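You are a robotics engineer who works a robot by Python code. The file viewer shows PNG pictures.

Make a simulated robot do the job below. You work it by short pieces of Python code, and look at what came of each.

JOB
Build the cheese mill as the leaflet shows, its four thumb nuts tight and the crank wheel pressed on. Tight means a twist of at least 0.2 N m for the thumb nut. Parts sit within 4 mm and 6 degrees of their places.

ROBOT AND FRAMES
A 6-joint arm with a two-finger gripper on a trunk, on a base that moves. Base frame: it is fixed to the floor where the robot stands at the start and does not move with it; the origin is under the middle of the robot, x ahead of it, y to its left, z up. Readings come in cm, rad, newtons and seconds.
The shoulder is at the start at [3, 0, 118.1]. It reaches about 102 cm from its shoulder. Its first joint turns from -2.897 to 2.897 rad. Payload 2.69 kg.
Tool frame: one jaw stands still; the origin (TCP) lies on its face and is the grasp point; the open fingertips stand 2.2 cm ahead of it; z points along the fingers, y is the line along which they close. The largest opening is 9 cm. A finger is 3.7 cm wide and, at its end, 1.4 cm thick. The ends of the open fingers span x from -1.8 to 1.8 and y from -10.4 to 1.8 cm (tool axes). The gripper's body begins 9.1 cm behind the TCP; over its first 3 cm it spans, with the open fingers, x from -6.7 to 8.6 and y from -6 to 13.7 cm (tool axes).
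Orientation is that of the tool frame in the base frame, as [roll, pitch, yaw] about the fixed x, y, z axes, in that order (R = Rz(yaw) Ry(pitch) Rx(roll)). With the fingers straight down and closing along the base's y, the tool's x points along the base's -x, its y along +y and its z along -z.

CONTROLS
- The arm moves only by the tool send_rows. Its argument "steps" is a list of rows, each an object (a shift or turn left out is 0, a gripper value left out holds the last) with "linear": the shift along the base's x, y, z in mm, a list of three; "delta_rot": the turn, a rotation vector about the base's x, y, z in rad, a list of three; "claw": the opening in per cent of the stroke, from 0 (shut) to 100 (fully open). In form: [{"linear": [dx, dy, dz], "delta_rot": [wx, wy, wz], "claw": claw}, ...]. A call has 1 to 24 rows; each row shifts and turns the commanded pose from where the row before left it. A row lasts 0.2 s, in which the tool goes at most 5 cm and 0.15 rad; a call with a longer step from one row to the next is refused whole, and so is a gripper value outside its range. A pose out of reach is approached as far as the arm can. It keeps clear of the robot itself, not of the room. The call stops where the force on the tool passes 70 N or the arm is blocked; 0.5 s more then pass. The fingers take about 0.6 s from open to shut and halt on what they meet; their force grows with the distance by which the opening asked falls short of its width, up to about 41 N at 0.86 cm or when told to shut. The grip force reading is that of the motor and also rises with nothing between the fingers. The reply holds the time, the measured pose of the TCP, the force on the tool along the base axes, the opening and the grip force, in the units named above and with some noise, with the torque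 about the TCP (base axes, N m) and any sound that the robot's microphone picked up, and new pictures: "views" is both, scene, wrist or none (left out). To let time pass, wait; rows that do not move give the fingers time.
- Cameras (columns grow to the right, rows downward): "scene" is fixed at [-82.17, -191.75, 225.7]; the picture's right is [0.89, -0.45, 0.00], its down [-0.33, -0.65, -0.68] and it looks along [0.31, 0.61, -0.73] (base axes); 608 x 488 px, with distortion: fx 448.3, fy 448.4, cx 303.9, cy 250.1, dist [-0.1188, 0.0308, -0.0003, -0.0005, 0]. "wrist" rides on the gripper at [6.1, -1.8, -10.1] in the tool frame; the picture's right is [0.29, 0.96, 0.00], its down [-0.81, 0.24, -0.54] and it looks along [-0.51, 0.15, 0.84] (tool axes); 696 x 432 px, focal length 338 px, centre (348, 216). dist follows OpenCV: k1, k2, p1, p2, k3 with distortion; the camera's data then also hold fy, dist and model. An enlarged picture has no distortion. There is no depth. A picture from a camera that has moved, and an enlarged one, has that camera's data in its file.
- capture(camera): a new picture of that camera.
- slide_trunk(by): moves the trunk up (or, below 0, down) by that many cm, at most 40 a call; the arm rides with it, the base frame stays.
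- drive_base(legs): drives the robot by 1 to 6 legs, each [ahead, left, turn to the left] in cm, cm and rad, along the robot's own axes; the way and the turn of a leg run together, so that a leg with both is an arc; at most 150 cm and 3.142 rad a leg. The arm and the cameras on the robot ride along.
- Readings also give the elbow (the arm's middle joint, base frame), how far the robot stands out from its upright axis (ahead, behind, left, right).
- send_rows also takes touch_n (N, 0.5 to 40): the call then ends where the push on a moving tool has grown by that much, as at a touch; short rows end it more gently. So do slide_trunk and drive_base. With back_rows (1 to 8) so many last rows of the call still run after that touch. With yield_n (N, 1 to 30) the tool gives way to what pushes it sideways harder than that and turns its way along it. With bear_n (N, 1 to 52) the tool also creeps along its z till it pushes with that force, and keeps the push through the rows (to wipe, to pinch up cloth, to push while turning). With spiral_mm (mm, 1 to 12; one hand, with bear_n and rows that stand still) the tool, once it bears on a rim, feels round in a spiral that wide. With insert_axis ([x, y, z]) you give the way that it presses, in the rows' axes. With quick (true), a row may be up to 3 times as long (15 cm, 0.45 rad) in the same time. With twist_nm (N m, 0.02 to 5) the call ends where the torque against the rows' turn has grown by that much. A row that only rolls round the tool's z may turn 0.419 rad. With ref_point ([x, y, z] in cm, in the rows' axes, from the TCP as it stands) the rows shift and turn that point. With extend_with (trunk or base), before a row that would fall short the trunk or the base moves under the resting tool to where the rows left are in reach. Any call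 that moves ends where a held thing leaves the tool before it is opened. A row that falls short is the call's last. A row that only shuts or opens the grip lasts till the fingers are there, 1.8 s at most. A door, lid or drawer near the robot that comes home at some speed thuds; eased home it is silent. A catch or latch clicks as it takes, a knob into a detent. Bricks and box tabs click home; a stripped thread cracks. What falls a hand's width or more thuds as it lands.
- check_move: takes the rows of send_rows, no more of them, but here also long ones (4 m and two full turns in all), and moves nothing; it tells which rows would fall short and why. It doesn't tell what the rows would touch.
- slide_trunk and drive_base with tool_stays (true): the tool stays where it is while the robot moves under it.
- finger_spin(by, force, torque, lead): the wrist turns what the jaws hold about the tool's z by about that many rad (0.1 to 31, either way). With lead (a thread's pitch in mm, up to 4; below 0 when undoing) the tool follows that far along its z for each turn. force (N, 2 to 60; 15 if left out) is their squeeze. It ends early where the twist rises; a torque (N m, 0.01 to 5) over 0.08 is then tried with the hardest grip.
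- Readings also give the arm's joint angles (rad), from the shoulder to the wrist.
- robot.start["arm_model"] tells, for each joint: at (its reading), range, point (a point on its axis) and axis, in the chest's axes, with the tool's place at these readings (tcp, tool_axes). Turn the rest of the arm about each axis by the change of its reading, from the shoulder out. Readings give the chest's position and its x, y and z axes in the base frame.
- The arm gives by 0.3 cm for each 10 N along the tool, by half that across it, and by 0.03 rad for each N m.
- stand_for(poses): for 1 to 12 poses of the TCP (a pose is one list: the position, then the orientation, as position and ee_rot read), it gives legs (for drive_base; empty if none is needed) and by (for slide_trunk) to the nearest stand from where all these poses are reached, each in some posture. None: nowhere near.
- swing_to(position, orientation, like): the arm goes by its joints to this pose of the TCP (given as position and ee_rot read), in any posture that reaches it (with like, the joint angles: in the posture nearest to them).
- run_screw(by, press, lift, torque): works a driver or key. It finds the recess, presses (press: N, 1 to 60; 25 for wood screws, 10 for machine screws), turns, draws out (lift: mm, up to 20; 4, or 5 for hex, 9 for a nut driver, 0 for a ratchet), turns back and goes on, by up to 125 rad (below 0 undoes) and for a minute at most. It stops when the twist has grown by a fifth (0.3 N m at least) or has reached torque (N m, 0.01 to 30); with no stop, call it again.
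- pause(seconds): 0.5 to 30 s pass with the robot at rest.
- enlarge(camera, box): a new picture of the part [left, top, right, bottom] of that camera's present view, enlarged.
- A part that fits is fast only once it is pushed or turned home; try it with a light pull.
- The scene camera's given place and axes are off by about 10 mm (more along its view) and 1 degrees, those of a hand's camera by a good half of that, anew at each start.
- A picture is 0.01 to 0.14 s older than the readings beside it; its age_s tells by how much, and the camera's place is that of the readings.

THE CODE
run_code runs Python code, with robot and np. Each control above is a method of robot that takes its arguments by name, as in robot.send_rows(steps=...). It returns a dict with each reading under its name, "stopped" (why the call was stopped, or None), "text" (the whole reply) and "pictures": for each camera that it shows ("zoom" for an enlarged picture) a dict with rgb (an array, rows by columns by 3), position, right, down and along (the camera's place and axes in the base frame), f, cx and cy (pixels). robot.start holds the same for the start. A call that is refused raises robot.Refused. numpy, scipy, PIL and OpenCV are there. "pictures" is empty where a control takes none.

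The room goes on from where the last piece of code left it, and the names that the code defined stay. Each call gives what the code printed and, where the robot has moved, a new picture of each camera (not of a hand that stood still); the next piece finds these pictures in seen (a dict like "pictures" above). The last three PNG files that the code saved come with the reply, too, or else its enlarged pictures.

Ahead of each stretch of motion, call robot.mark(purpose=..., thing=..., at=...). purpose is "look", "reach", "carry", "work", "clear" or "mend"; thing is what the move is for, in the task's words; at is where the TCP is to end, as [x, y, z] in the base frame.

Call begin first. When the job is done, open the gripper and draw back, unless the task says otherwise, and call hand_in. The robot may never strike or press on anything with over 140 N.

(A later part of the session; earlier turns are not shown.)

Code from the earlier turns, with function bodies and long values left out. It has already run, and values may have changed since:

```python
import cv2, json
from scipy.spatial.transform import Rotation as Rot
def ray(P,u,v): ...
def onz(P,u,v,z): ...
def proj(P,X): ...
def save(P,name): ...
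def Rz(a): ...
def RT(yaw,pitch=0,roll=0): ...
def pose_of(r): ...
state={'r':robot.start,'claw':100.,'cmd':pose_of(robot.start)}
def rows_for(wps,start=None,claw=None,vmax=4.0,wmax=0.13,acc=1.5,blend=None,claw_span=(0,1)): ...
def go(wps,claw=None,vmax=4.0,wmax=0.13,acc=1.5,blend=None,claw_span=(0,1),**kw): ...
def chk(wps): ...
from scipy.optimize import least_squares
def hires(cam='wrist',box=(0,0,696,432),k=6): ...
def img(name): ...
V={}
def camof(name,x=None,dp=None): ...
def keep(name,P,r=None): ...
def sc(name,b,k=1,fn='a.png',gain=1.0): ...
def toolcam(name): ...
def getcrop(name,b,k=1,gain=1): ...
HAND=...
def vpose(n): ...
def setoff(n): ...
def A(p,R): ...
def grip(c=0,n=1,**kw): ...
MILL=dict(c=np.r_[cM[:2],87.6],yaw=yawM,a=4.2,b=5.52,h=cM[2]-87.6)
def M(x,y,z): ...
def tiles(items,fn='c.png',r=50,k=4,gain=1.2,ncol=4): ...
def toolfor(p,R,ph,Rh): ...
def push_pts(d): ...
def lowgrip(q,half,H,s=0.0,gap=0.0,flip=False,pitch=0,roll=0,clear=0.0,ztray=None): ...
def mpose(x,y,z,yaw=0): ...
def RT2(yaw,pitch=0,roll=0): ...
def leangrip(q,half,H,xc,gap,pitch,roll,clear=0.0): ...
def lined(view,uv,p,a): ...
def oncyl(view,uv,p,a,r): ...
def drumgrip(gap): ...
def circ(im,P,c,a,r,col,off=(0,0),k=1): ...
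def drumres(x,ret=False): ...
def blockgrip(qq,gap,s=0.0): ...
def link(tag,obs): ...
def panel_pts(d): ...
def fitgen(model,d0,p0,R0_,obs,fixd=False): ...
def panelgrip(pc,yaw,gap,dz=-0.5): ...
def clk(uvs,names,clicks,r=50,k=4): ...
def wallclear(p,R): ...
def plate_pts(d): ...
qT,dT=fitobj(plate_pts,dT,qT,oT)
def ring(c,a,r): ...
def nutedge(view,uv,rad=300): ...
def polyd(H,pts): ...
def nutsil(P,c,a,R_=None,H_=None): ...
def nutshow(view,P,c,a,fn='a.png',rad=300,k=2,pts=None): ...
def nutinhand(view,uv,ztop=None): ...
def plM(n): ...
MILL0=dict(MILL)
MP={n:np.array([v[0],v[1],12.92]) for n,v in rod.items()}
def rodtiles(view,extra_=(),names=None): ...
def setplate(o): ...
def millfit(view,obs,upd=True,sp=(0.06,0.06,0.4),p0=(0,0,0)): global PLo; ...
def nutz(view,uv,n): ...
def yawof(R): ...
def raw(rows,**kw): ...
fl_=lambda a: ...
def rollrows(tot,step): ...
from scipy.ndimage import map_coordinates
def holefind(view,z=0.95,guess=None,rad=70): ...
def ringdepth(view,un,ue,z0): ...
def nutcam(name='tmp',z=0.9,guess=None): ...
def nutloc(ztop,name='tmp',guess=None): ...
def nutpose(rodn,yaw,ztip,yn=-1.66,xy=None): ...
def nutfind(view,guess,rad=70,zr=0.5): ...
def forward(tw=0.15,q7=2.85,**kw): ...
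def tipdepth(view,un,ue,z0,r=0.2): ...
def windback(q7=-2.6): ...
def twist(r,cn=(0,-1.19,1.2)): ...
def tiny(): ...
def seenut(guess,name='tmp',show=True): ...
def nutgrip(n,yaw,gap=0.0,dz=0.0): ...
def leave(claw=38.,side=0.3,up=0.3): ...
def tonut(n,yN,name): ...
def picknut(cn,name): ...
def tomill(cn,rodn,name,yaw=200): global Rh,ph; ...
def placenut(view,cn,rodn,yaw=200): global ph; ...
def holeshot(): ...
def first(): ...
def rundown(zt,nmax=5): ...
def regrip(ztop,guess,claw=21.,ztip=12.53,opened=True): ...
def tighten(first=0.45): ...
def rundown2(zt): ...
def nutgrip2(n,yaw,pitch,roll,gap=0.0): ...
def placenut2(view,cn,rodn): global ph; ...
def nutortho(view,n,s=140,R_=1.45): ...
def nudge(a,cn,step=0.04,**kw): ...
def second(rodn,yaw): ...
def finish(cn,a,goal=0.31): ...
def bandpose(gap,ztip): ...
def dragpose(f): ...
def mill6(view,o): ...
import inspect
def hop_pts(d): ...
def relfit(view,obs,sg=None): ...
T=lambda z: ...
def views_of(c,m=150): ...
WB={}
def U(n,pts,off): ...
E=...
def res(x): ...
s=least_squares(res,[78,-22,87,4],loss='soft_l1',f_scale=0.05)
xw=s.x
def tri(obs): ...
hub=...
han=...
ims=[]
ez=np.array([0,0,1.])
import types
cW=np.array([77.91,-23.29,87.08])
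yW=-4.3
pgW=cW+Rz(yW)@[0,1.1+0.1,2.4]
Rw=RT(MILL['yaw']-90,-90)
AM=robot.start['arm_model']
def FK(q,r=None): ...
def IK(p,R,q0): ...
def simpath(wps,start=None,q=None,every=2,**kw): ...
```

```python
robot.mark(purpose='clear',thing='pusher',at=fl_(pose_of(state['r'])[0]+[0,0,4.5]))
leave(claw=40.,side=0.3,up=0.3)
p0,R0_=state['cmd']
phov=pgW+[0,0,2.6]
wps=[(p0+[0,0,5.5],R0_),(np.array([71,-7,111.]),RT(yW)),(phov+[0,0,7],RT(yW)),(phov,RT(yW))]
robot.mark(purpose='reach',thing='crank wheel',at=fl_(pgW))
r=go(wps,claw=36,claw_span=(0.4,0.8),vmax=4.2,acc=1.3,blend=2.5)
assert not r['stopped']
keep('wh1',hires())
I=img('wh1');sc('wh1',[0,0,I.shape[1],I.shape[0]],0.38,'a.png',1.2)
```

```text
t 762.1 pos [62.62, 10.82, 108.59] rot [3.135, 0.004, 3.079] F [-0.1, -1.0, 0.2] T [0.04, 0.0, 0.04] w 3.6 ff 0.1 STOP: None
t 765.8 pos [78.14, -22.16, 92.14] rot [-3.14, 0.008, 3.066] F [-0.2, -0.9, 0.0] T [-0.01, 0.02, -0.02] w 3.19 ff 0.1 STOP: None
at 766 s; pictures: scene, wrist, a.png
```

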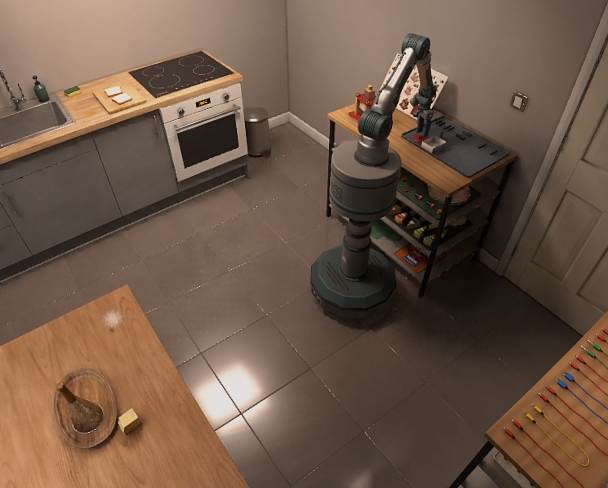

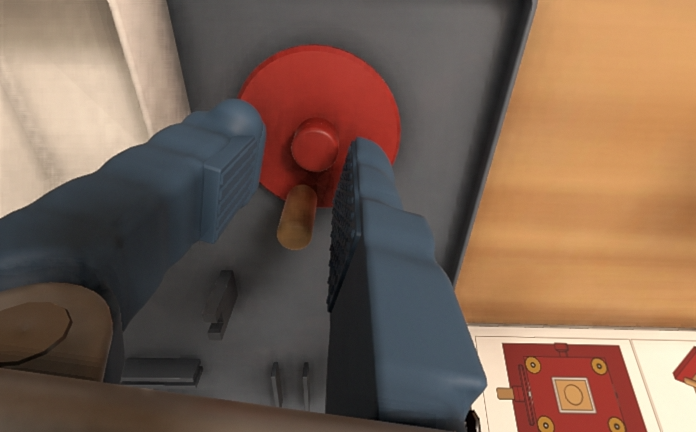

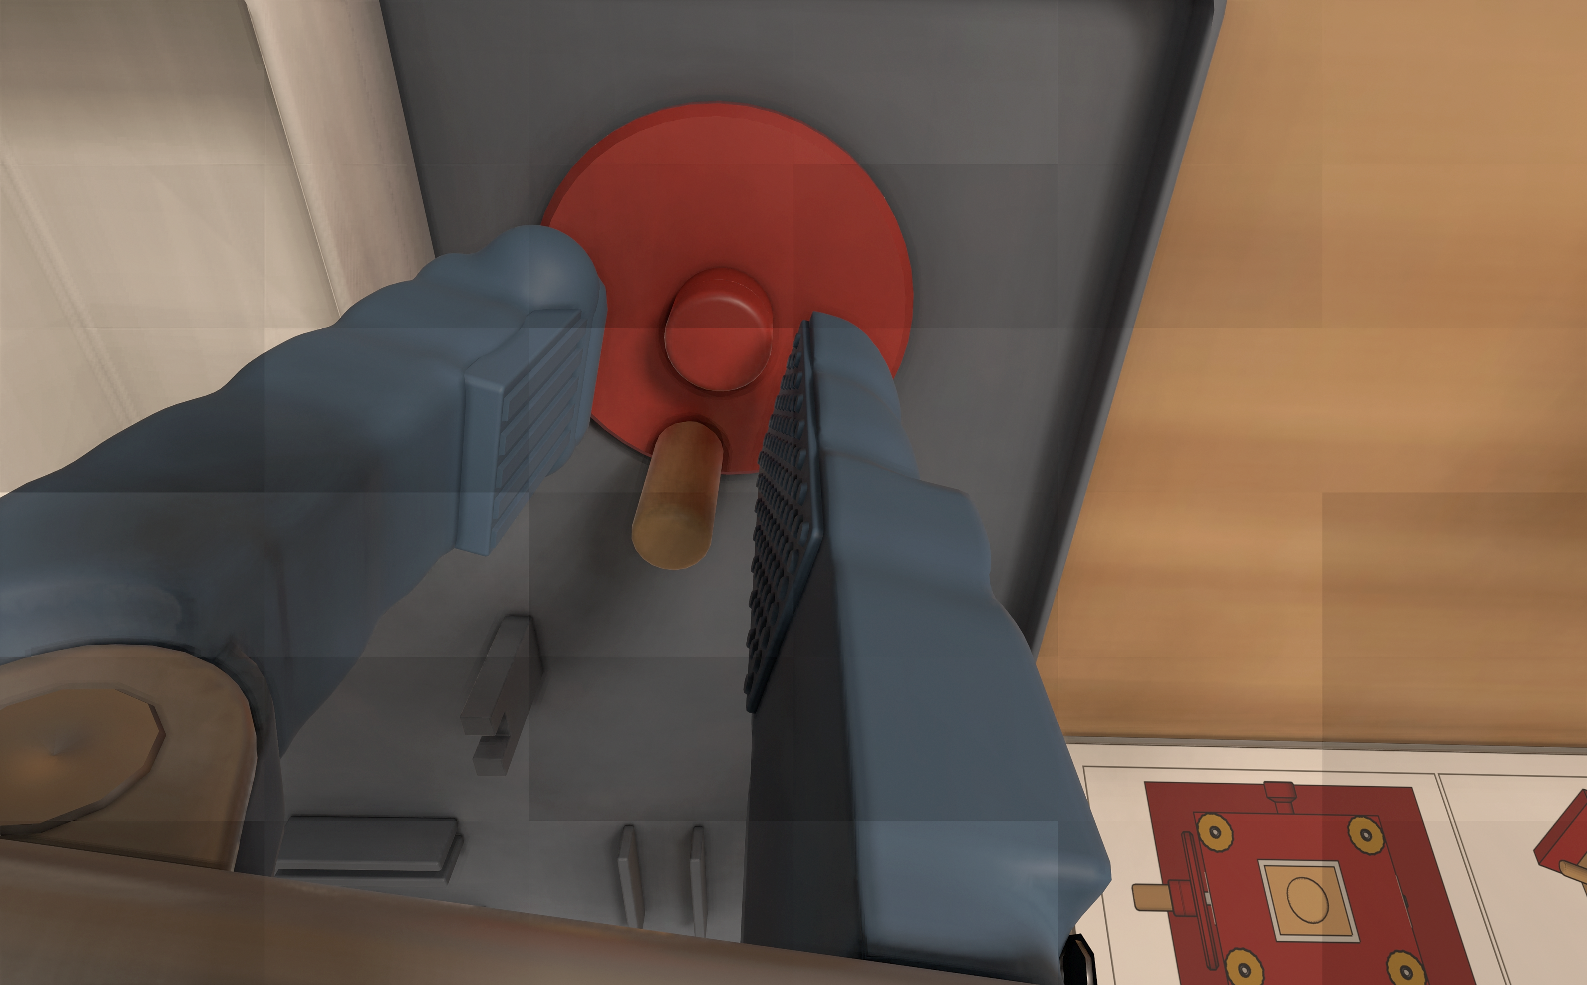

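```python
from scipy.spatial import ConvexHull
def hull_of(P,c,R,prof,n=180):
    t=np.linspace(0,2*np.pi,n,endpoint=False);pts=[]
    for rr,h in prof: pts.append(c+np.c_[rr*np.cos(t),rr*np.sin(t),np.full(n,h)]@R.T)
    uv=proj(P,np.vstack(pts));return uv[ConvexHull(uv).vertices]
def sd_hull(Hh,q):
    a=Hh;b=np.roll(Hh,-1,0);d=b-a;nrm=np.c_[d[:,1],-d[:,0]]/np.linalg.norm(d,axis=1)[:,None]
    return ((q[:,None,:]-a[None])*nrm[None]).sum(2).max(1)
DISC=[(3.97,0),(4.17,-0.2),(4.17,-0.6),(3.97,-0.8)]
def red_edges(view,Hh,rng=25,step=2):
    I=np.array(img(view)).astype(np.float32);red=cv2.GaussianBlur((I[...,0]-I[...,1])/(I.sum(2)+20),(0,0),1.0);out=[]
    c=Hh.mean(0)
    for i in range(0,len(Hh),step):
        d=Hh[(i+1)%len(Hh)]-Hh[i-1];n=np.array([d[1],-d[0]])/np.linalg.norm(d);s=np.arange(-rng,rng+.1,0.5);q=Hh[i]+s[:,None]*n
        if q.min()<1 or q[:,0].max()>I.shape[1]-2 or q[:,1].max()>I.shape[0]-2: continue
        v=map_coordinates(red,[q[:,1],q[:,0]],order=1);lo,hi=v[-8:].mean(),v[:8].mean()
        if hi>0.2 and -0.02<lo<hi-0.12:
            j=np.where(v>(lo+hi)/2)[0].max();out.append(q[j])
    return np.array(out)
P=camof('wh1');Ew=red_edges('wh1',hull_of(P,cW,np.eye(3),DISC));print(len(Ew))
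s=least_squares(lambda x:sd_hull(hull_of(P,x,np.eye(3),DISC),Ew),cW,loss='soft_l1');print(s.x,np.abs(s.fun).mean(),np.abs(s.fun).max())
s2=least_squares(lambda x:sd_hull(hull_of(P,np.r_[x,87.08],np.eye(3),DISC),Ew),cW[:2],loss='soft_l1');print(s2.x,np.abs(s2.fun).mean())
c_=s.x;b=[1300,200,2500,1550];im=getcrop('wh1',b,1,1.3)
for q in Ew: cv2.circle(im,tuple(np.round(q-b[:2]).astype(int)),2,(255,255,0),-1)
for h,rr,col in ((0,3.97,(0,255,0)),(0,1.1,(0,255,0)),(0.8,1.1,(0,255,255)),(1.45,1.1,(255,255,255))): circ(im,P,c_+[0,0,h],ez,rr,col,b[:2],1)
for h in (0.5,3.95): circ(im,P,c_+Rz(yW)@[3.2,0,h],ez,0.78,(255,0,255),b[:2],1)
save(im,'a.png')
print('drawer wall',onz(P,380/0.38,0,86.3),onz(P,433/0.38,250/0.38,86.3),onz(P,247/0.38,0,90.3),onz(P,340/0.38,315/0.38,90.3))
```

```text
54
[ 77.886 -23.303  87.104] 0.9071230629232493 3.094017505607879
[ 77.891 -23.301] 1.0158414684808765
drawer wall [ 73.401 -30.484  86.3  ] [ 77.944 -29.752  86.3  ] [ 73.376 -30.587  90.3  ] [ 77.956 -29.83   90.3  ]
at 766 s; pictures: a.png
```

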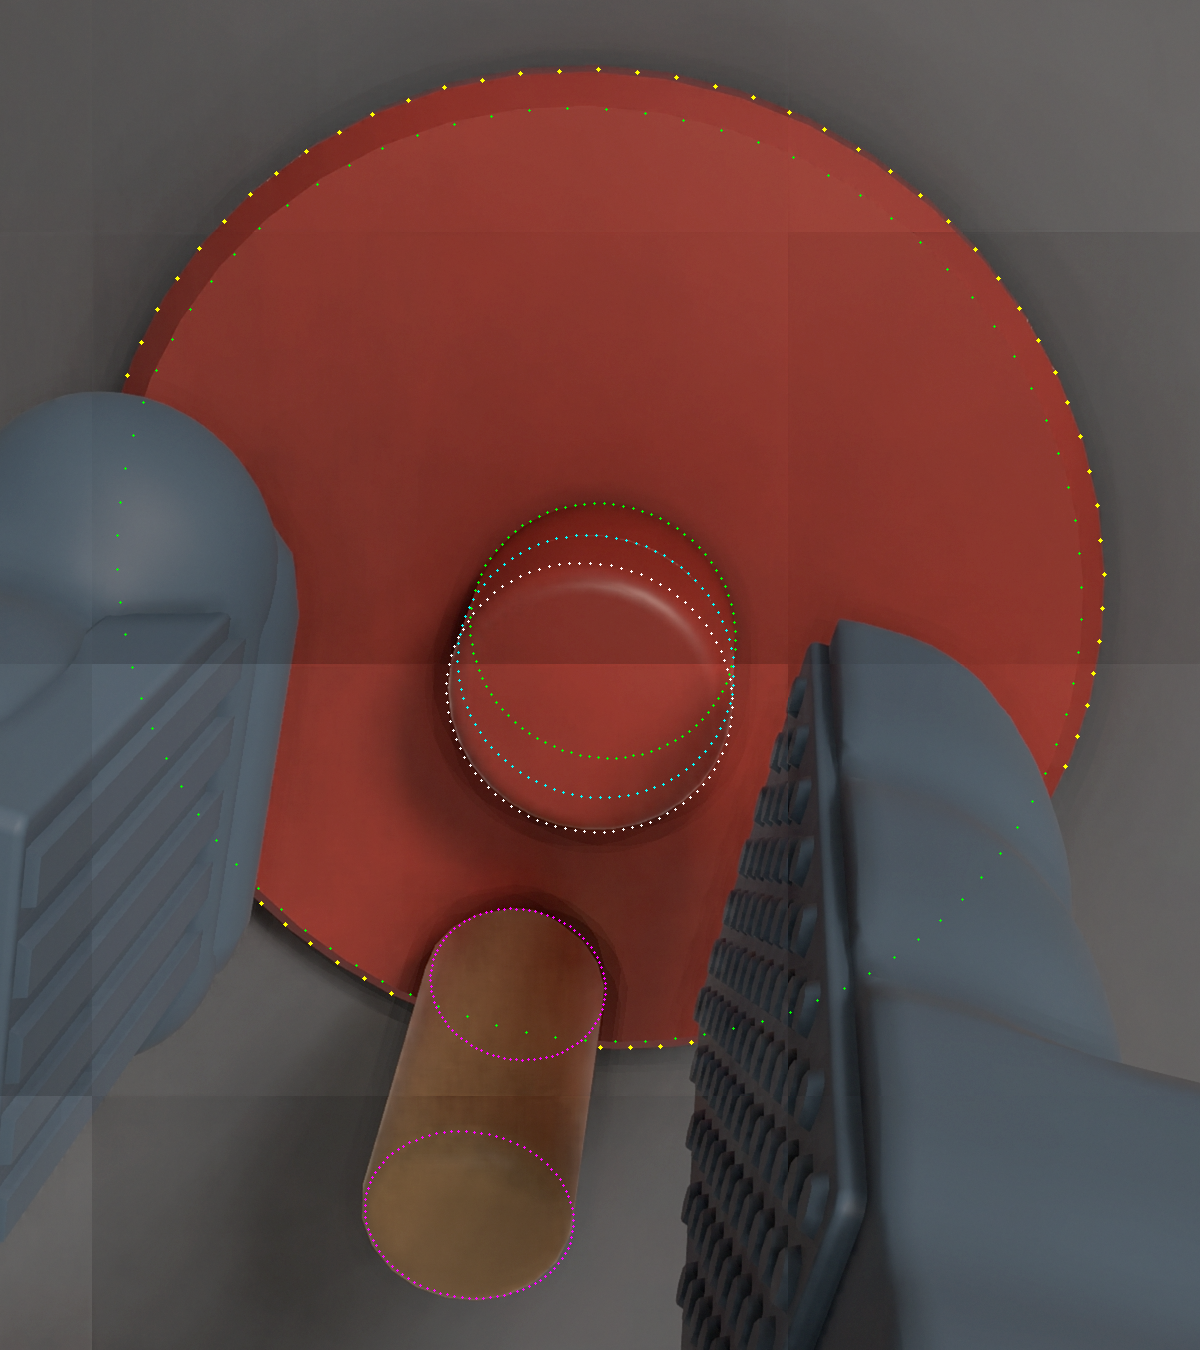

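```python
setoff('wh1');cW=np.array([77.888,-23.302,87.09])
pgW=cW+Rz(yW)@[0,1.1+0.12,2.25]
r=go([A(pgW+[0,0,1.9],RT(yW)),A(pgW,RT(yW))],vmax=0.45,acc=0.4,blend=0.3,touch_n=3.5);print(pgW)
tiny()
```

```text
cmd-actual [-0.088 -0.022 -0.016] [0.002 0.009 0.001]
t 767.7 pos [77.92, -22.16, 89.42] rot [3.139, -0.002, 3.075] F [-0.5, 0.0, 0.0] T [0.01, -0.02, -0.02] w 3.19 ff 0.0 STOP: None
[ 77.979 -22.085  89.34 ]
at 768 s; pictures: scene, wrist, a.png
```

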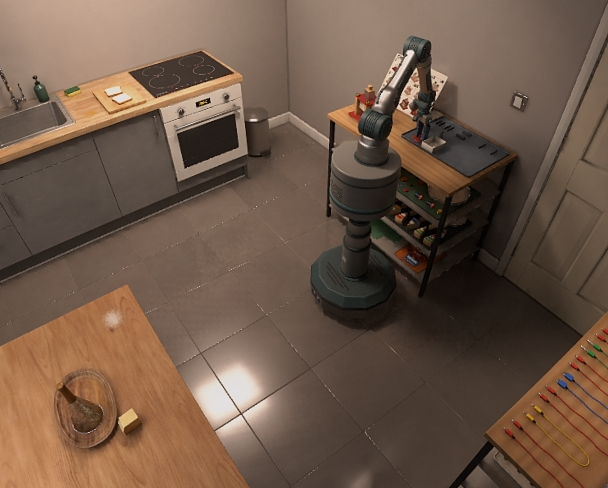

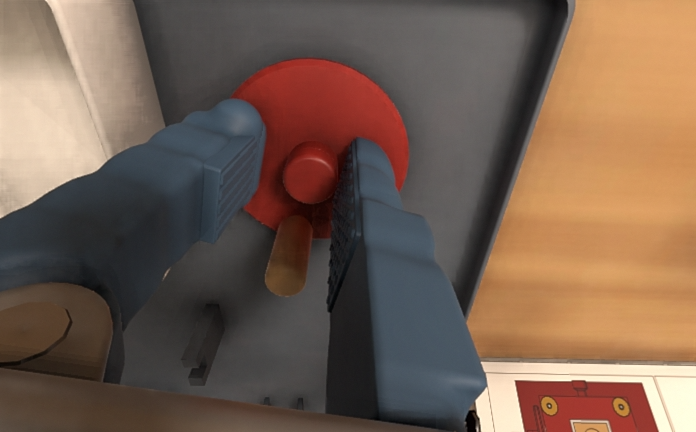

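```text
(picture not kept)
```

```python
keep('wh2',hires())
def discfit(view,c0,R_,free=True,rng=25):
    P=toolcam(view);c,Rr=np.array(c0,float),R_
    for it in range(2):
        E_=red_edges(view,hull_of(P,c,Rr,DISC),rng=rng)
        f=lambda x:np.r_[sd_hull(hull_of(P,x[:3],Rot.from_rotvec([x[3],x[4],0]).as_matrix()@R_,DISC),E_),x[3:]/(0.02 if free else 1e-4)]
        s=least_squares(f,np.r_[c,0,0],loss='soft_l1',x_scale=[.1,.1,.1,.01,.01]);c=s.x[:3];Rr=Rot.from_rotvec([s.x[3],s.x[4],0]).as_matrix()@R_
    print(len(E_),'disc in tool',c,np.degrees(s.x[3:]),np.abs(s.fun).mean());return c,Rr,E_
p,R=vpose('wh2');c_,Rr,E_=discfit('wh2',R.T@(cW-p),R.T@Rz(yW),free=False);tiny()
```

```text
50 disc in tool [-0.02  -1.189  2.296] [-0.  0.] 1.159165342191311
at 768 s; pictures: a.png
```

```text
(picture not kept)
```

```python
r=grip(0);keep('wh3',hires())
Rh0=Rr.copy();c3,R3,E_=discfit('wh3',c_,Rh0)
P=toolcam('wh3');b=[1200,250,2600,1900];im=getcrop('wh3',b,0.8,1.3)
ax=R3[:,2]
for h,rr,col in ((0,3.97,(0,255,0)),(0,1.1,(0,255,0)),(0.8,1.1,(0,255,255)),(1.45,1.1,(255,255,255))): circ(im,P,c3+ax*h,ax,rr,col,b[:2],0.8)
for h in (0.5,3.95): circ(im,P,c3+R3@[3.2,0,h],ax,0.78,(255,0,255),b[:2],0.8)
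save(im,'a.png')
```

```text
t 768.4 pos [77.96, -22.18, 89.46] rot [3.136, -0.003, 3.071] F [-0.5, -1.5, 1.8] T [0.1, 0.02, 0.01] w 1.98 ff 41.2 STOP: None
51 disc in tool [ 0.008 -1.045  2.216] [1.34  0.848] 1.0985395877247108
at 768 s; pictures: scene, wrist, a.png
```

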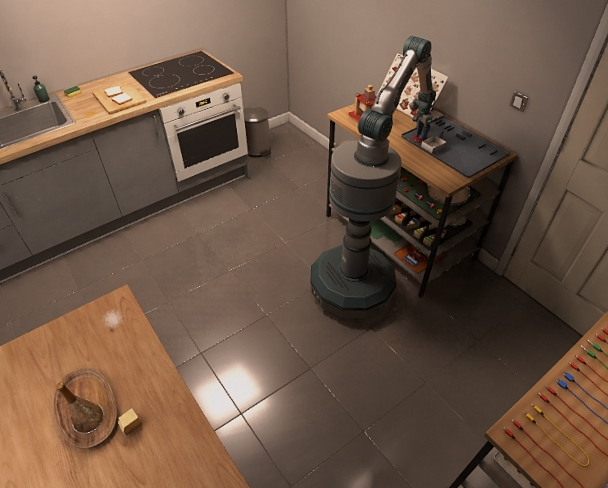

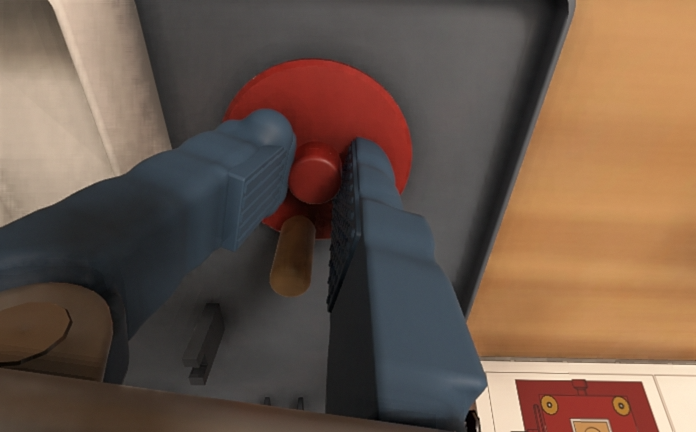

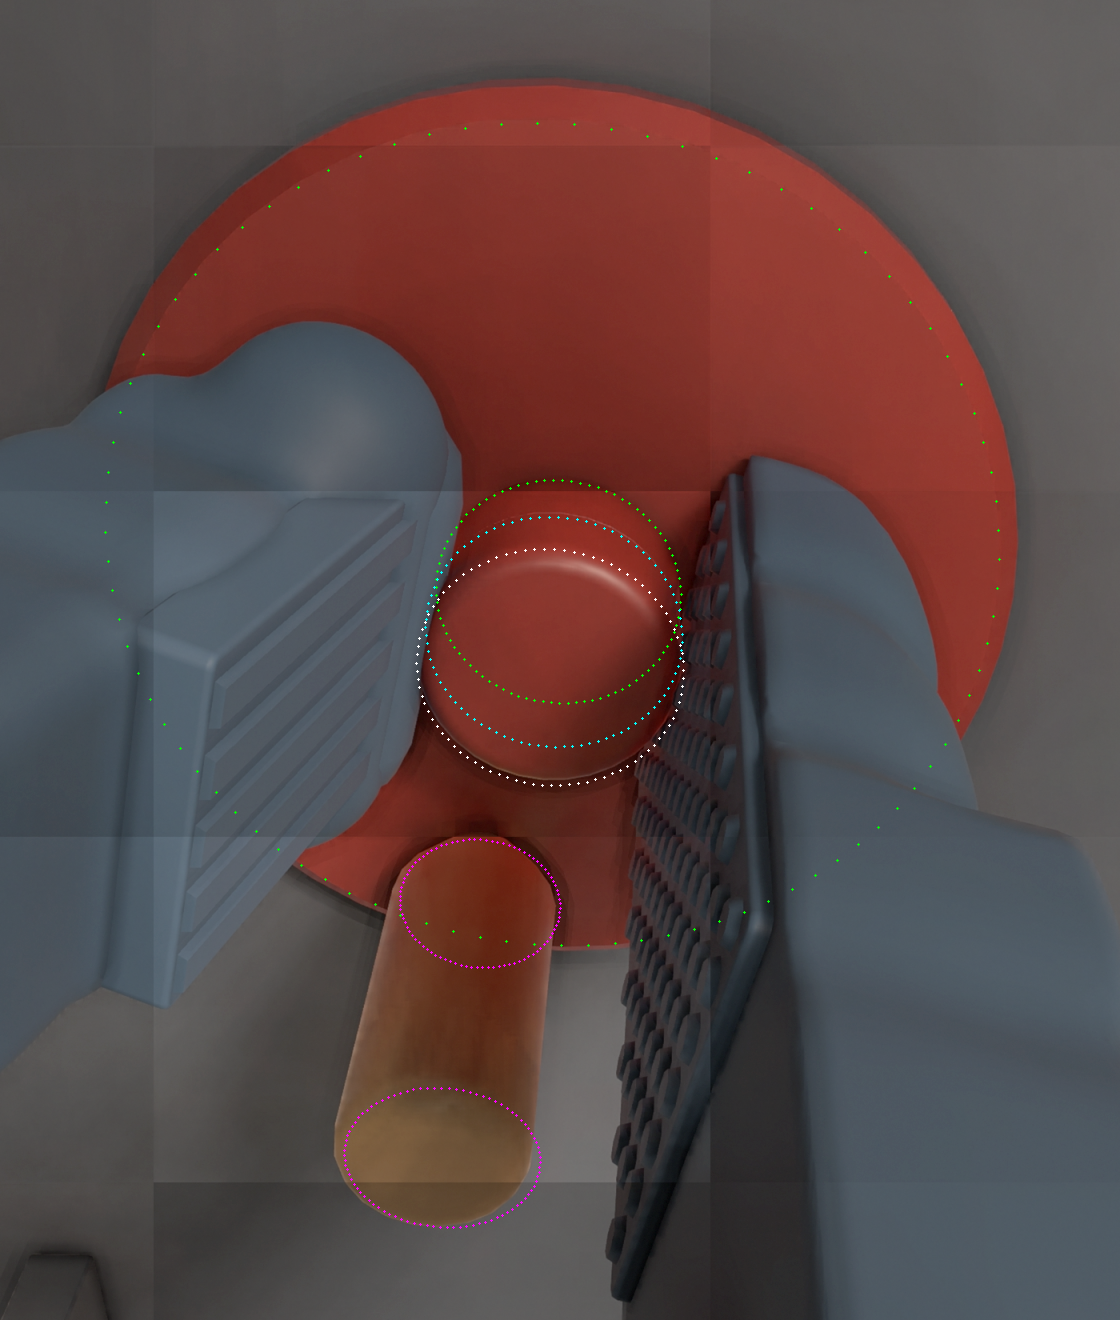

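```python
ph=np.array([0.0,-1.05,2.26]);Rh=Rh0.copy()   # centre of the disc's outer face; wheel z = toward hub, wheel x = toward handle
def Rwheel(): return Rz(MILL['yaw'])@np.array([[0,0,-1.],[1,0,0],[0,-1,0]]).T
def wpose(x,y,z):
    """tool pose for the wheel's inner face centre at mill (x,y,z)"""
    return toolfor(M(x,y-0.8,z),Rwheel(),ph,Rh)
print(np.linalg.det(Rwheel()),wpose(0,-7.2,7.93),Rw)
feats={'shaft':(0,-8.9,7.93),'c3':MP['c3'],'c4':MP['c4'],'c3b':MP['c3']-[0,0,.76],'c4b':MP['c4']-[0,0,.76],'frF':(-5.47,-6.55,0),'frB':(5.47,-6.55,0),'baseF':(-7.45,-10,0),'baseB':(7.45,-10,0),'nFR':MP['nFR'],'nBR':MP['nBR']}
for pose in [(0,-10.5,7.93),(0,-13,7.93),(0,-16,7.93),(3,-16,7.93)]:
    p,R=wpose(*pose);Q=dict(V['wh3']);Q['pose']=(p,R);P=camof(Q,dp=np.zeros(6));Hh=hull_of(P,p+R@ph,R@Rh,DISC)
    print(pose,{k:tuple(int(a) for a in proj(P,M(*v))[0]/6)+(('hid',) if sd_hull(Hh,proj(P,M(*v)))[0]<0 else ()) for k,v in feats.items()})
print(views_of(M(0,-8.9,7.93),60))
```

```text
0.9999999999999996 (array([63.269, -0.958, 95.633]), array([[-0.008,  0.999,  0.048],
       [-0.001, -0.048,  0.999],
       [ 1.   ,  0.008,  0.002]])) [[ 0.     0.999  0.045]
 [ 0.    -0.045  0.999]
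 [ 1.     0.    -0.   ]]
(0, -10.5, 7.93) {'shaft': (319, 145, 'hid'), 'c3': (447, 82), 'c4': (226, 11), 'c3b': (440, 97), 'c4b': (225, 29), 'frF': (210, 221), 'frB': (370, 257), 'baseF': (152, 248), 'baseB': (404, 300), 'nFR': (265, -9), 'nBR': (428, 45)}
(0, -13, 7.93) {'shaft': (322, 129, 'hid'), 'c3': (435, 73), 'c4': (240, 9), 'c3b': (430, 87), 'c4b': (239, 25), 'frF': (221, 202), 'frB': (368, 236), 'baseF': (172, 223), 'baseB': (398, 272), 'nFR': (274, -8), 'nBR': (418, 40)}
(0, -16, 7.93) {'shaft': (324, 113, 'hid'), 'c3': (425, 65), 'c4': (253, 8), 'c3b': (420, 77), 'c4b': (251, 22), 'frF': (233, 182, 'hid'), 'frB': (365, 215, 'hid'), 'baseF': (190, 198), 'baseB': (393, 245), 'nFR': (282, -7), 'nBR': (410, 36)}
(3, -16, 7.93) {'shaft': (277, 99, 'hid'), 'c3': (381, 50), 'c4': (201, -8), 'c3b': (377, 63), 'c4b': (200, 5), 'frF': (193, 173), 'frB': (331, 206, 'hid'), 'baseF': (144, 188), 'baseB': (355, 237), 'nFR': (233, -24), 'nBR': (366, 21)}
[('leaf1', array([1651.,  596.]), 37.8, 57, 9), ('m1', array([2121.,  371.]), 31.0, 67, 5), ('m2', array([898.,  84.]), 33.8, 56, -52), ('m4', array([710., 229.]), 30.0, 51, -52), ('m5', array([246., 559.]), 24.5, 38, -52), ('m7', array([1746.,  344.]), 30.7, 65, -19), ('m8', array([1394., 1179.]), 17.2, 41, -18), ('b1d', array([786., 252.]), 18.2, 50, -17), ('k1b', array([2271.,  820.]), 20.5, 69, -152), ('k1c', array([1608.,  939.]), 17.1, 66, -152), ('n1c', array([2172., 1170.]), 21.8, 60, -162), ('n1d', array([2163., 1229.]), 21.2, 59, -163), ('n1e', array([1465.,  988.]), 20.7, 61, -110), ('n1f', array([1884., 1228.]), 20.9, 59, -149), ('n1g', array([1670.,  262.]), 18.1, 80, -40), ('n1h', array([1526., 1113.]), 20.5, 60, -119), ('tmp', array([ 317., 1109.]), 23.6, 49, -22), ('n1i', array([1481., 1108.]), 21.0, 58, -128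), ('n1j', array([1950.,  778.]), 20.7, 70, -135), ('n1k', array([1833.,  635.]), 18.5, 75, 87), ('n1l', array([1777.,  643.]), 18.4, 74, 61), ('n1m', array([1708.,  710.]), 18.6, 72, 27), ('n3c', array([3190., 1127.]), 26.2, 47, -93), ('n4c', array([2548., 1483.]), 25.8, 47, -120), ('n2d', array([2927.,   83.]), 19.1, 64, -84), ('n1n', array([1673.,  800.]), 18.9, 69, -16), ('md1', array([1485., 1098.]), 22.5, 60, -34), ('md2', array([1437., 1133.]), 19.6, 58, -31), ('md3', array([1284.,  656.]), 18.0, 66, -40), ('pu3', array([1324.,  314.]), 32.3, 70, -58), ('pu4', array([1136.,  390.]), 26.1, 66, -56)]
at 768 s; pictures: none, as the robot has not moved
```

```python
assert abs(state['r']['grip_width']-1.98)<0.1
state['off']=(np.zeros(3),np.eye(3))
p0,R0_=state['cmd'];pre=wpose(0,-10.5,7.93)
wps=[(p0+[0,0,7],R0_),(M(5,-19.5,11.5),RT(MILL['yaw']-70,-70)),wpose(0,-13.5,7.93),pre]
robot.mark(purpose='carry',thing='crank wheel',at=fl_(wpose(0,-8.9,7.93)[0]))
r=go(wps,vmax=3.8,wmax=0.12,acc=1.0,blend=3,touch_n=None) if False else go(wps,vmax=3.8,wmax=0.12,acc=1.0,blend=3)
assert not r['stopped']
keep('wh4',hires())
I=img('wh4');sc('wh4',[0,0,I.shape[1],I.shape[0]],0.38,'a.png',1.3)
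```

```text
t 774.4 pos [63.22, -4.18, 95.66] rot [2.418, -1.558, 2.24] F [0.4, -0.5, -1.0] T [-0.04, 0.01, 0.05] w 1.98 ff 40.7 STOP: None
at 774 s; pictures: scene, wrist, a.png
```

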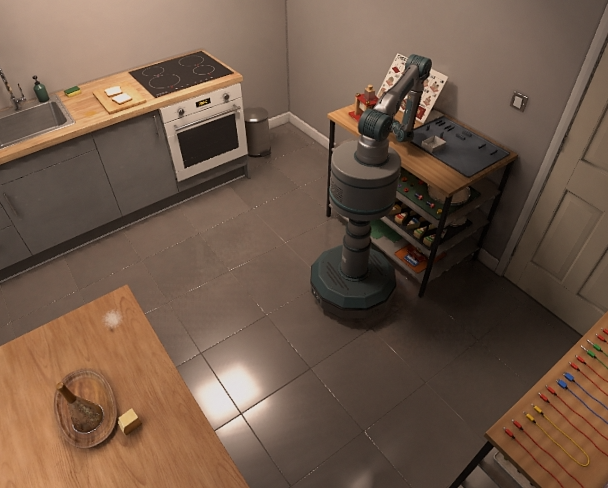

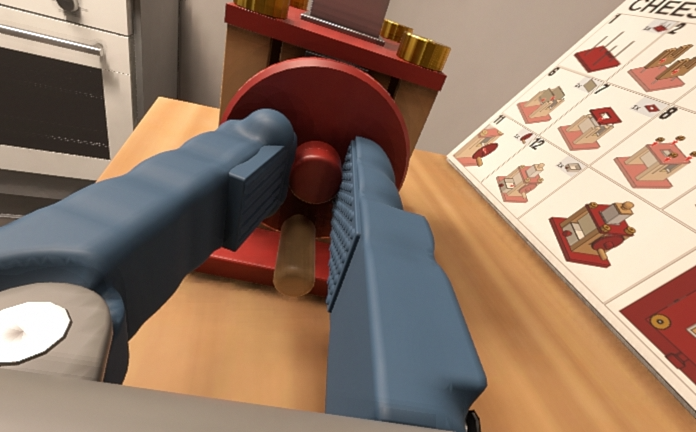

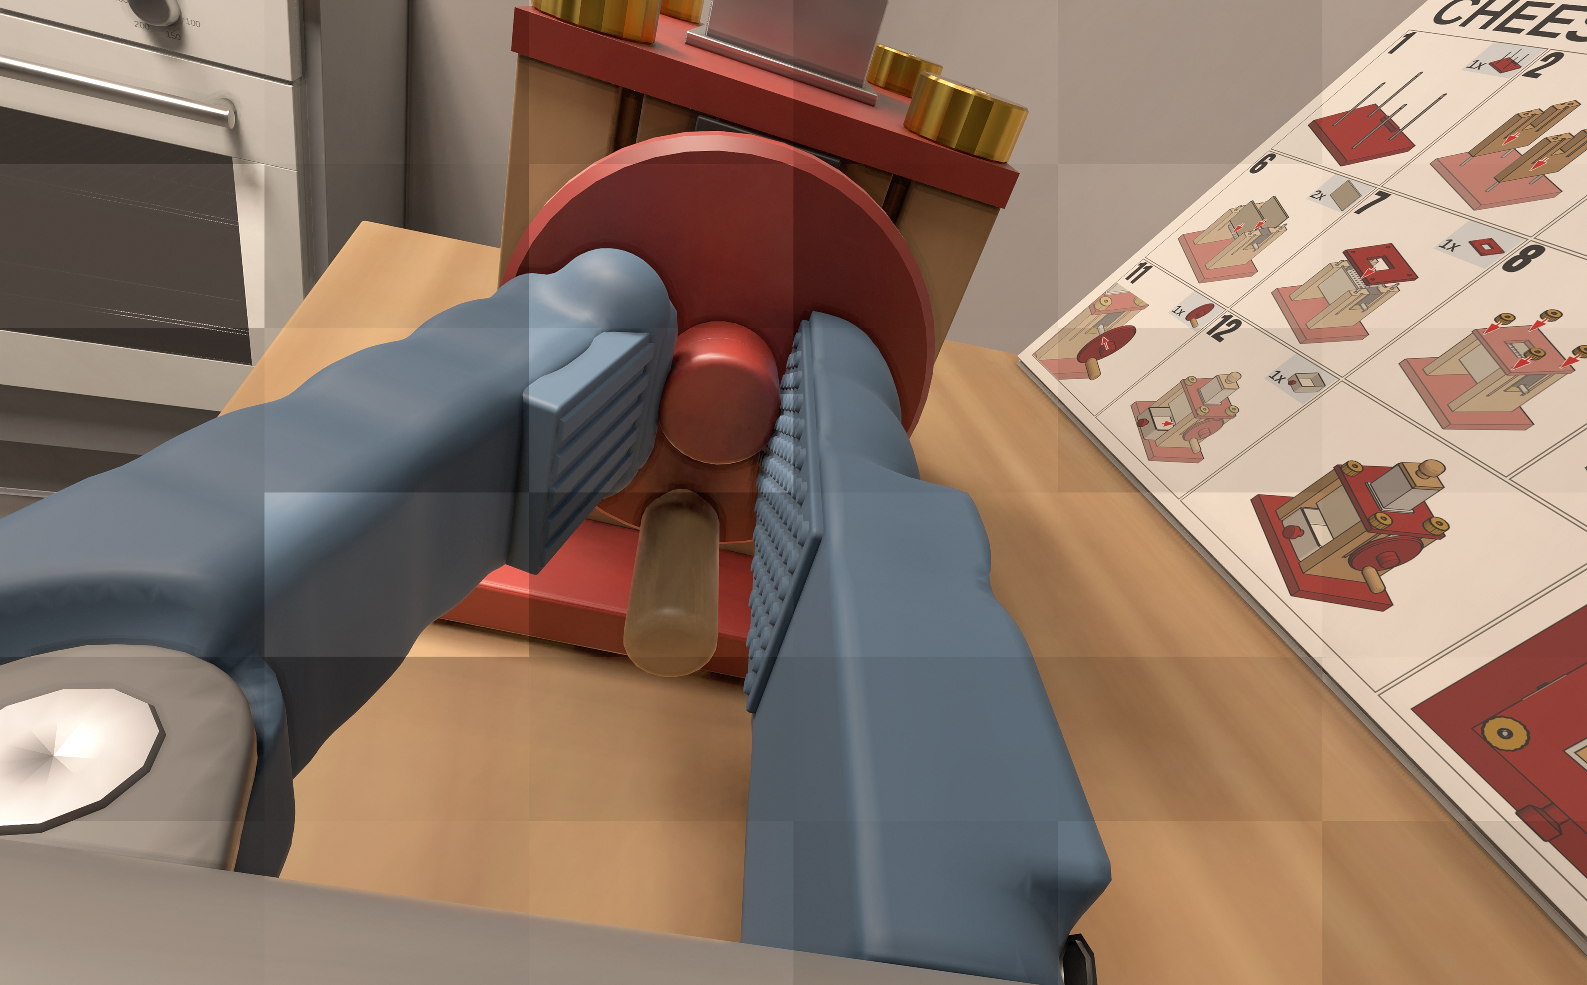

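```python
MP['c3b']=MP['c3']-[0,0,dT[4]];MP['c4b']=MP['c4']-[0,0,dT[4]]
MP['hfF']=np.array([0.075-2.49,-0.008-2.885,12.4]);MP['hfB']=np.array([0.075+2.49,-0.04-2.885,12.4])
uvM,nmM=rodtiles('wh4',names=['c3','c4','c3b','c4b','hfF','hfB'])
import shutil;shutil.copy('c.png','a.png')
vs=['n1e','n1f','n1h','n1i','n1j','n3c','n4c','n1c','k1c','m8','n1n','n1m']
items=[]
old=dict(MILL);MILL.update(c=MILL0['c'].copy(),yaw=MILL0['yaw'])
for n in vs: items.append((n,proj(camof(n),M(0,-8.9,7.93))[0]))
MILL.update(old)
tiles(items,r=100,k=2,gain=1.4)
```

```text
['c3', 'c4', 'c3b', 'c4b', 'hfF', 'hfB']
at 774 s; pictures: a.png, c.png
```

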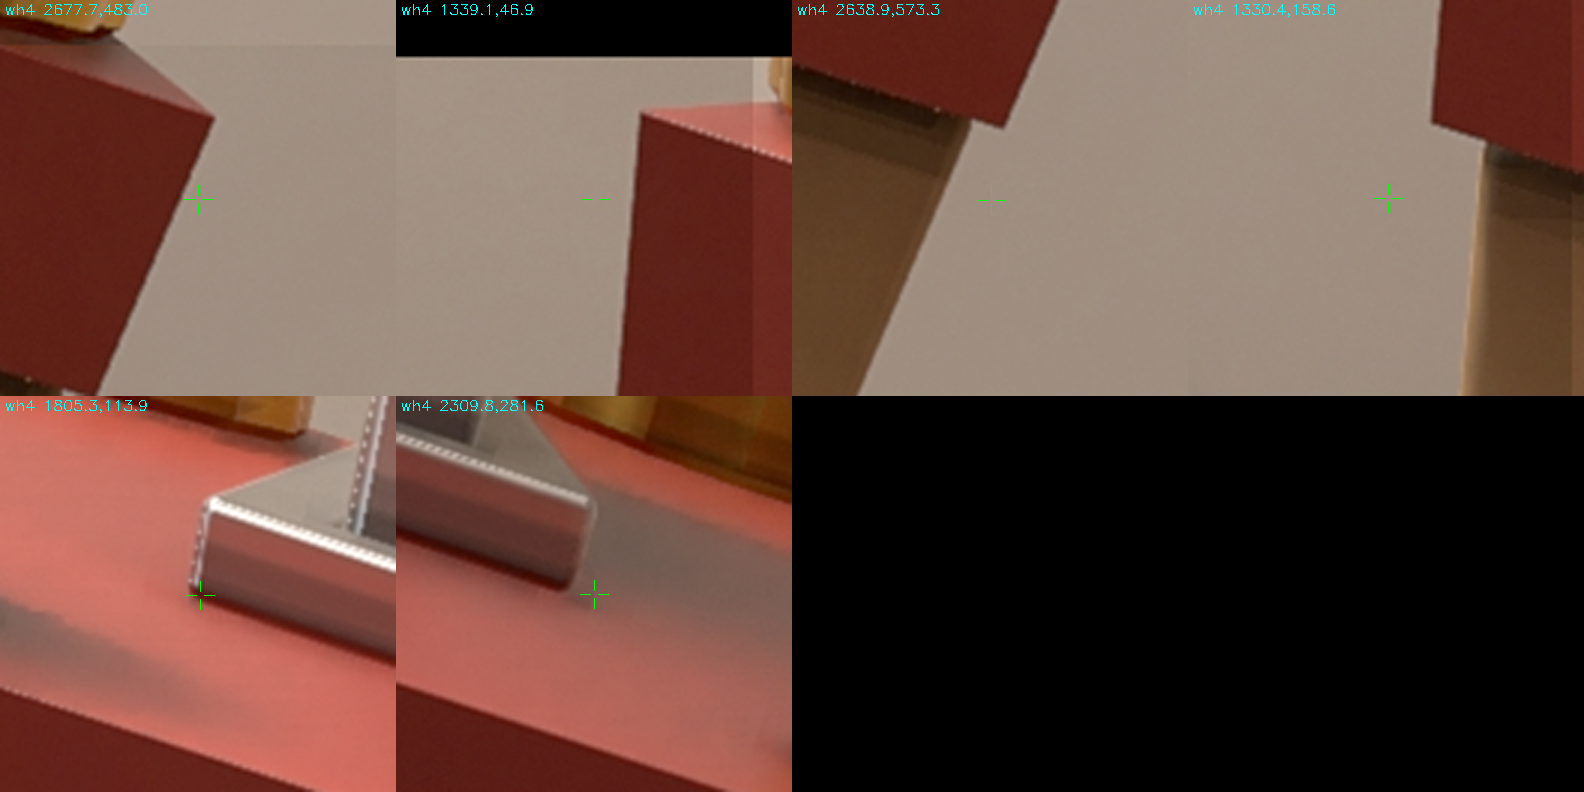

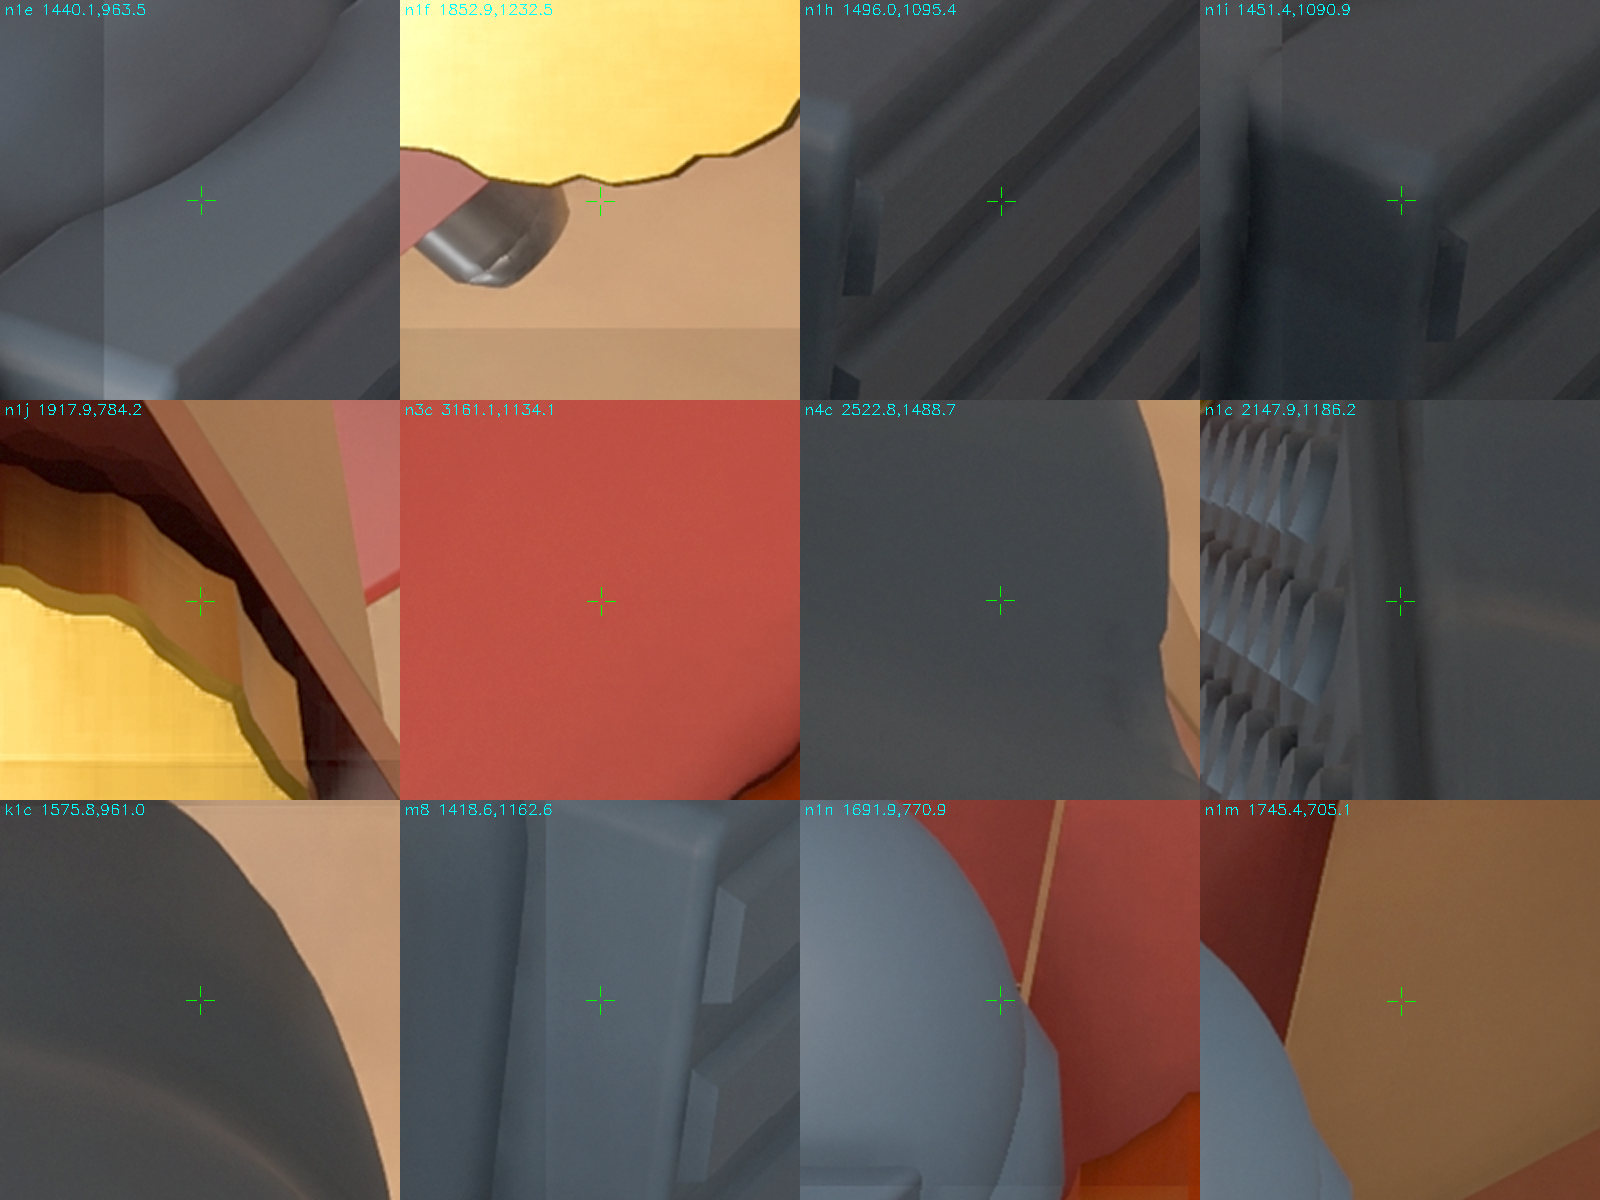

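```python
oM=clk(uvM,nmM,[(215,118),(640,112),(1004,128),(1431,123),(203,498),(599,503)],r=66,k=3)
vs=['d3','d4','m10','k2a','k2b','k2c','k1b','k1c','pa2','pa3','pa4','pb3','pb4','tp3','tp4','tp5','tp6','n1c','n1d','n1f','n1g','n2b','n2d','md1','md2','md3','n3b','n3d']
old=dict(MILL);MILL.update(c=MILL0['c'].copy(),yaw=MILL0['yaw']);items=[]
for n in vs:
    P=camof(n);X=M(0,-8.3,7.93);u=proj(P,X)[0];sh=img(n).shape;d=X-P['position']
    if d@P['along']>0 and 0<u[0]<sh[1] and 0<u[1]<sh[0]:
        items.append((n,u));dm=Rz(MILL['yaw']).T@d;print(n,dm.round(1),np.degrees(np.arctan2(dm[0],-dm[2])).round())
MILL.update(old)
tiles(items,r=200,k=1,gain=1.4)
```

```text
k1b [ -6.4  -3.1 -19.2] -18.0
k1c [ -6.1  -2.9 -15.6] -21.0
n1c [-10.3  -3.3 -18.9] -29.0
n1d [-10.4  -3.1 -18.3] -30.0
n1f [ -9.1  -5.5 -17.9] -27.0
n1g [  2.3  -1.1 -17.8] 7.0
n2d [  1.2  -7.3 -17.2] 4.0
md1 [  9.7  -4.8 -19.4] 27.0
md2 [  9.   -3.9 -16.6] 29.0
md3 [  5.7  -3.5 -16.4] 19.0
at 774 s; pictures: c.png
```

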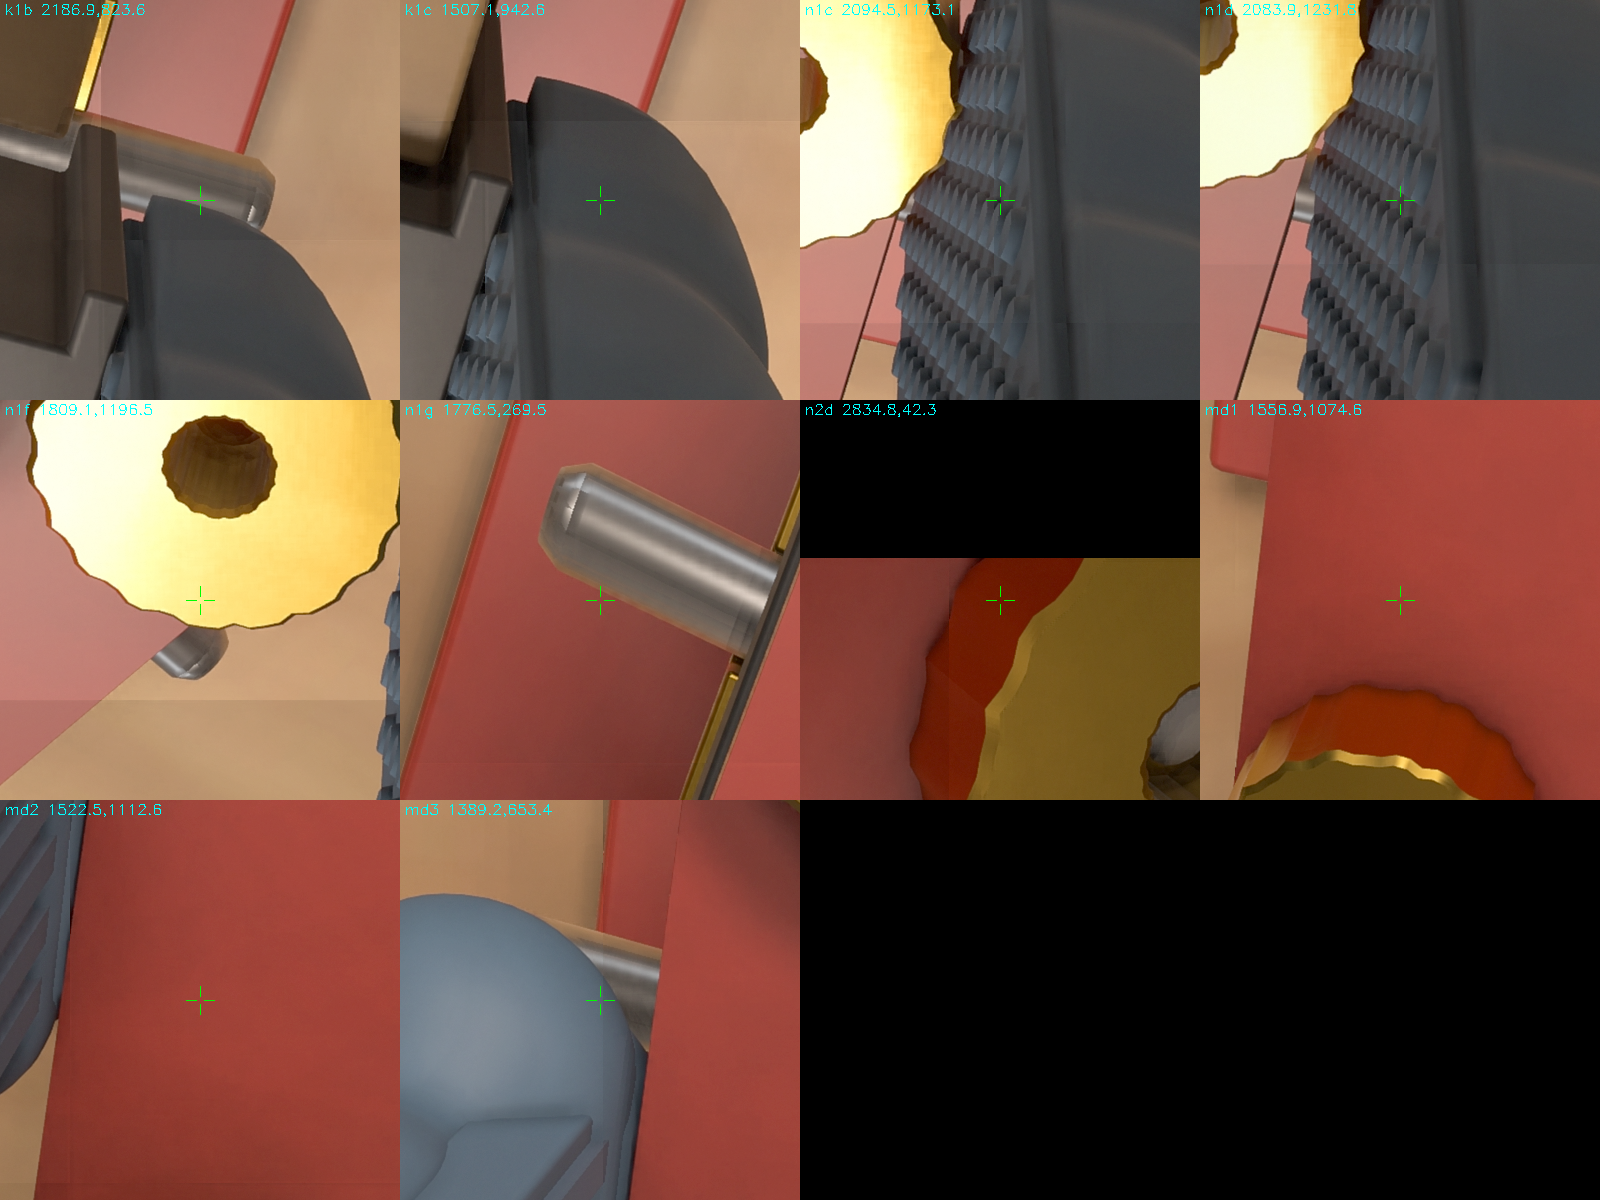

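```python
uv4,nm4=rodtiles('pu4',names=['tFR','nFR','tFL','nFL','c2']);shutil.copy('c.png','a.png')
SB={'k1b':[2040,700,2300,880],'pu3':[1290,250,1420,380],'pu4':[1100,330,1230,460],'n1f':[1730,1190,1860,1320]}
ims=[getcrop('k1b',SB['k1b'],4,1.3)]+[getcrop(n,SB[n],4,1.3) for n in ('pu3','pu4','n1f')]
can=np.zeros((1240,1560,3),np.uint8);can[:720,:1040]=ims[0]
for i in range(3): can[720:,520*i:520*(i+1)]=ims[i+1]
save(can,'b.png')
old=dict(MILL);MILL.update(c=MILL0['c'].copy(),yaw=MILL0['yaw']);uvf,nmf=rodtiles('n1f');MILL.update(old)
```

```text
['tFR', 'nFR', 'tFL', 'nFL', 'c2']
['tBR', 'tFR', 'c3', 'c4', 'w1', 'w2', 'w3', 'w4', 'nBR', 'nFR', 'c3b', 'c4b', 'hfF', 'hfB']
at 774 s; pictures: a.png, b.png, c.png
```

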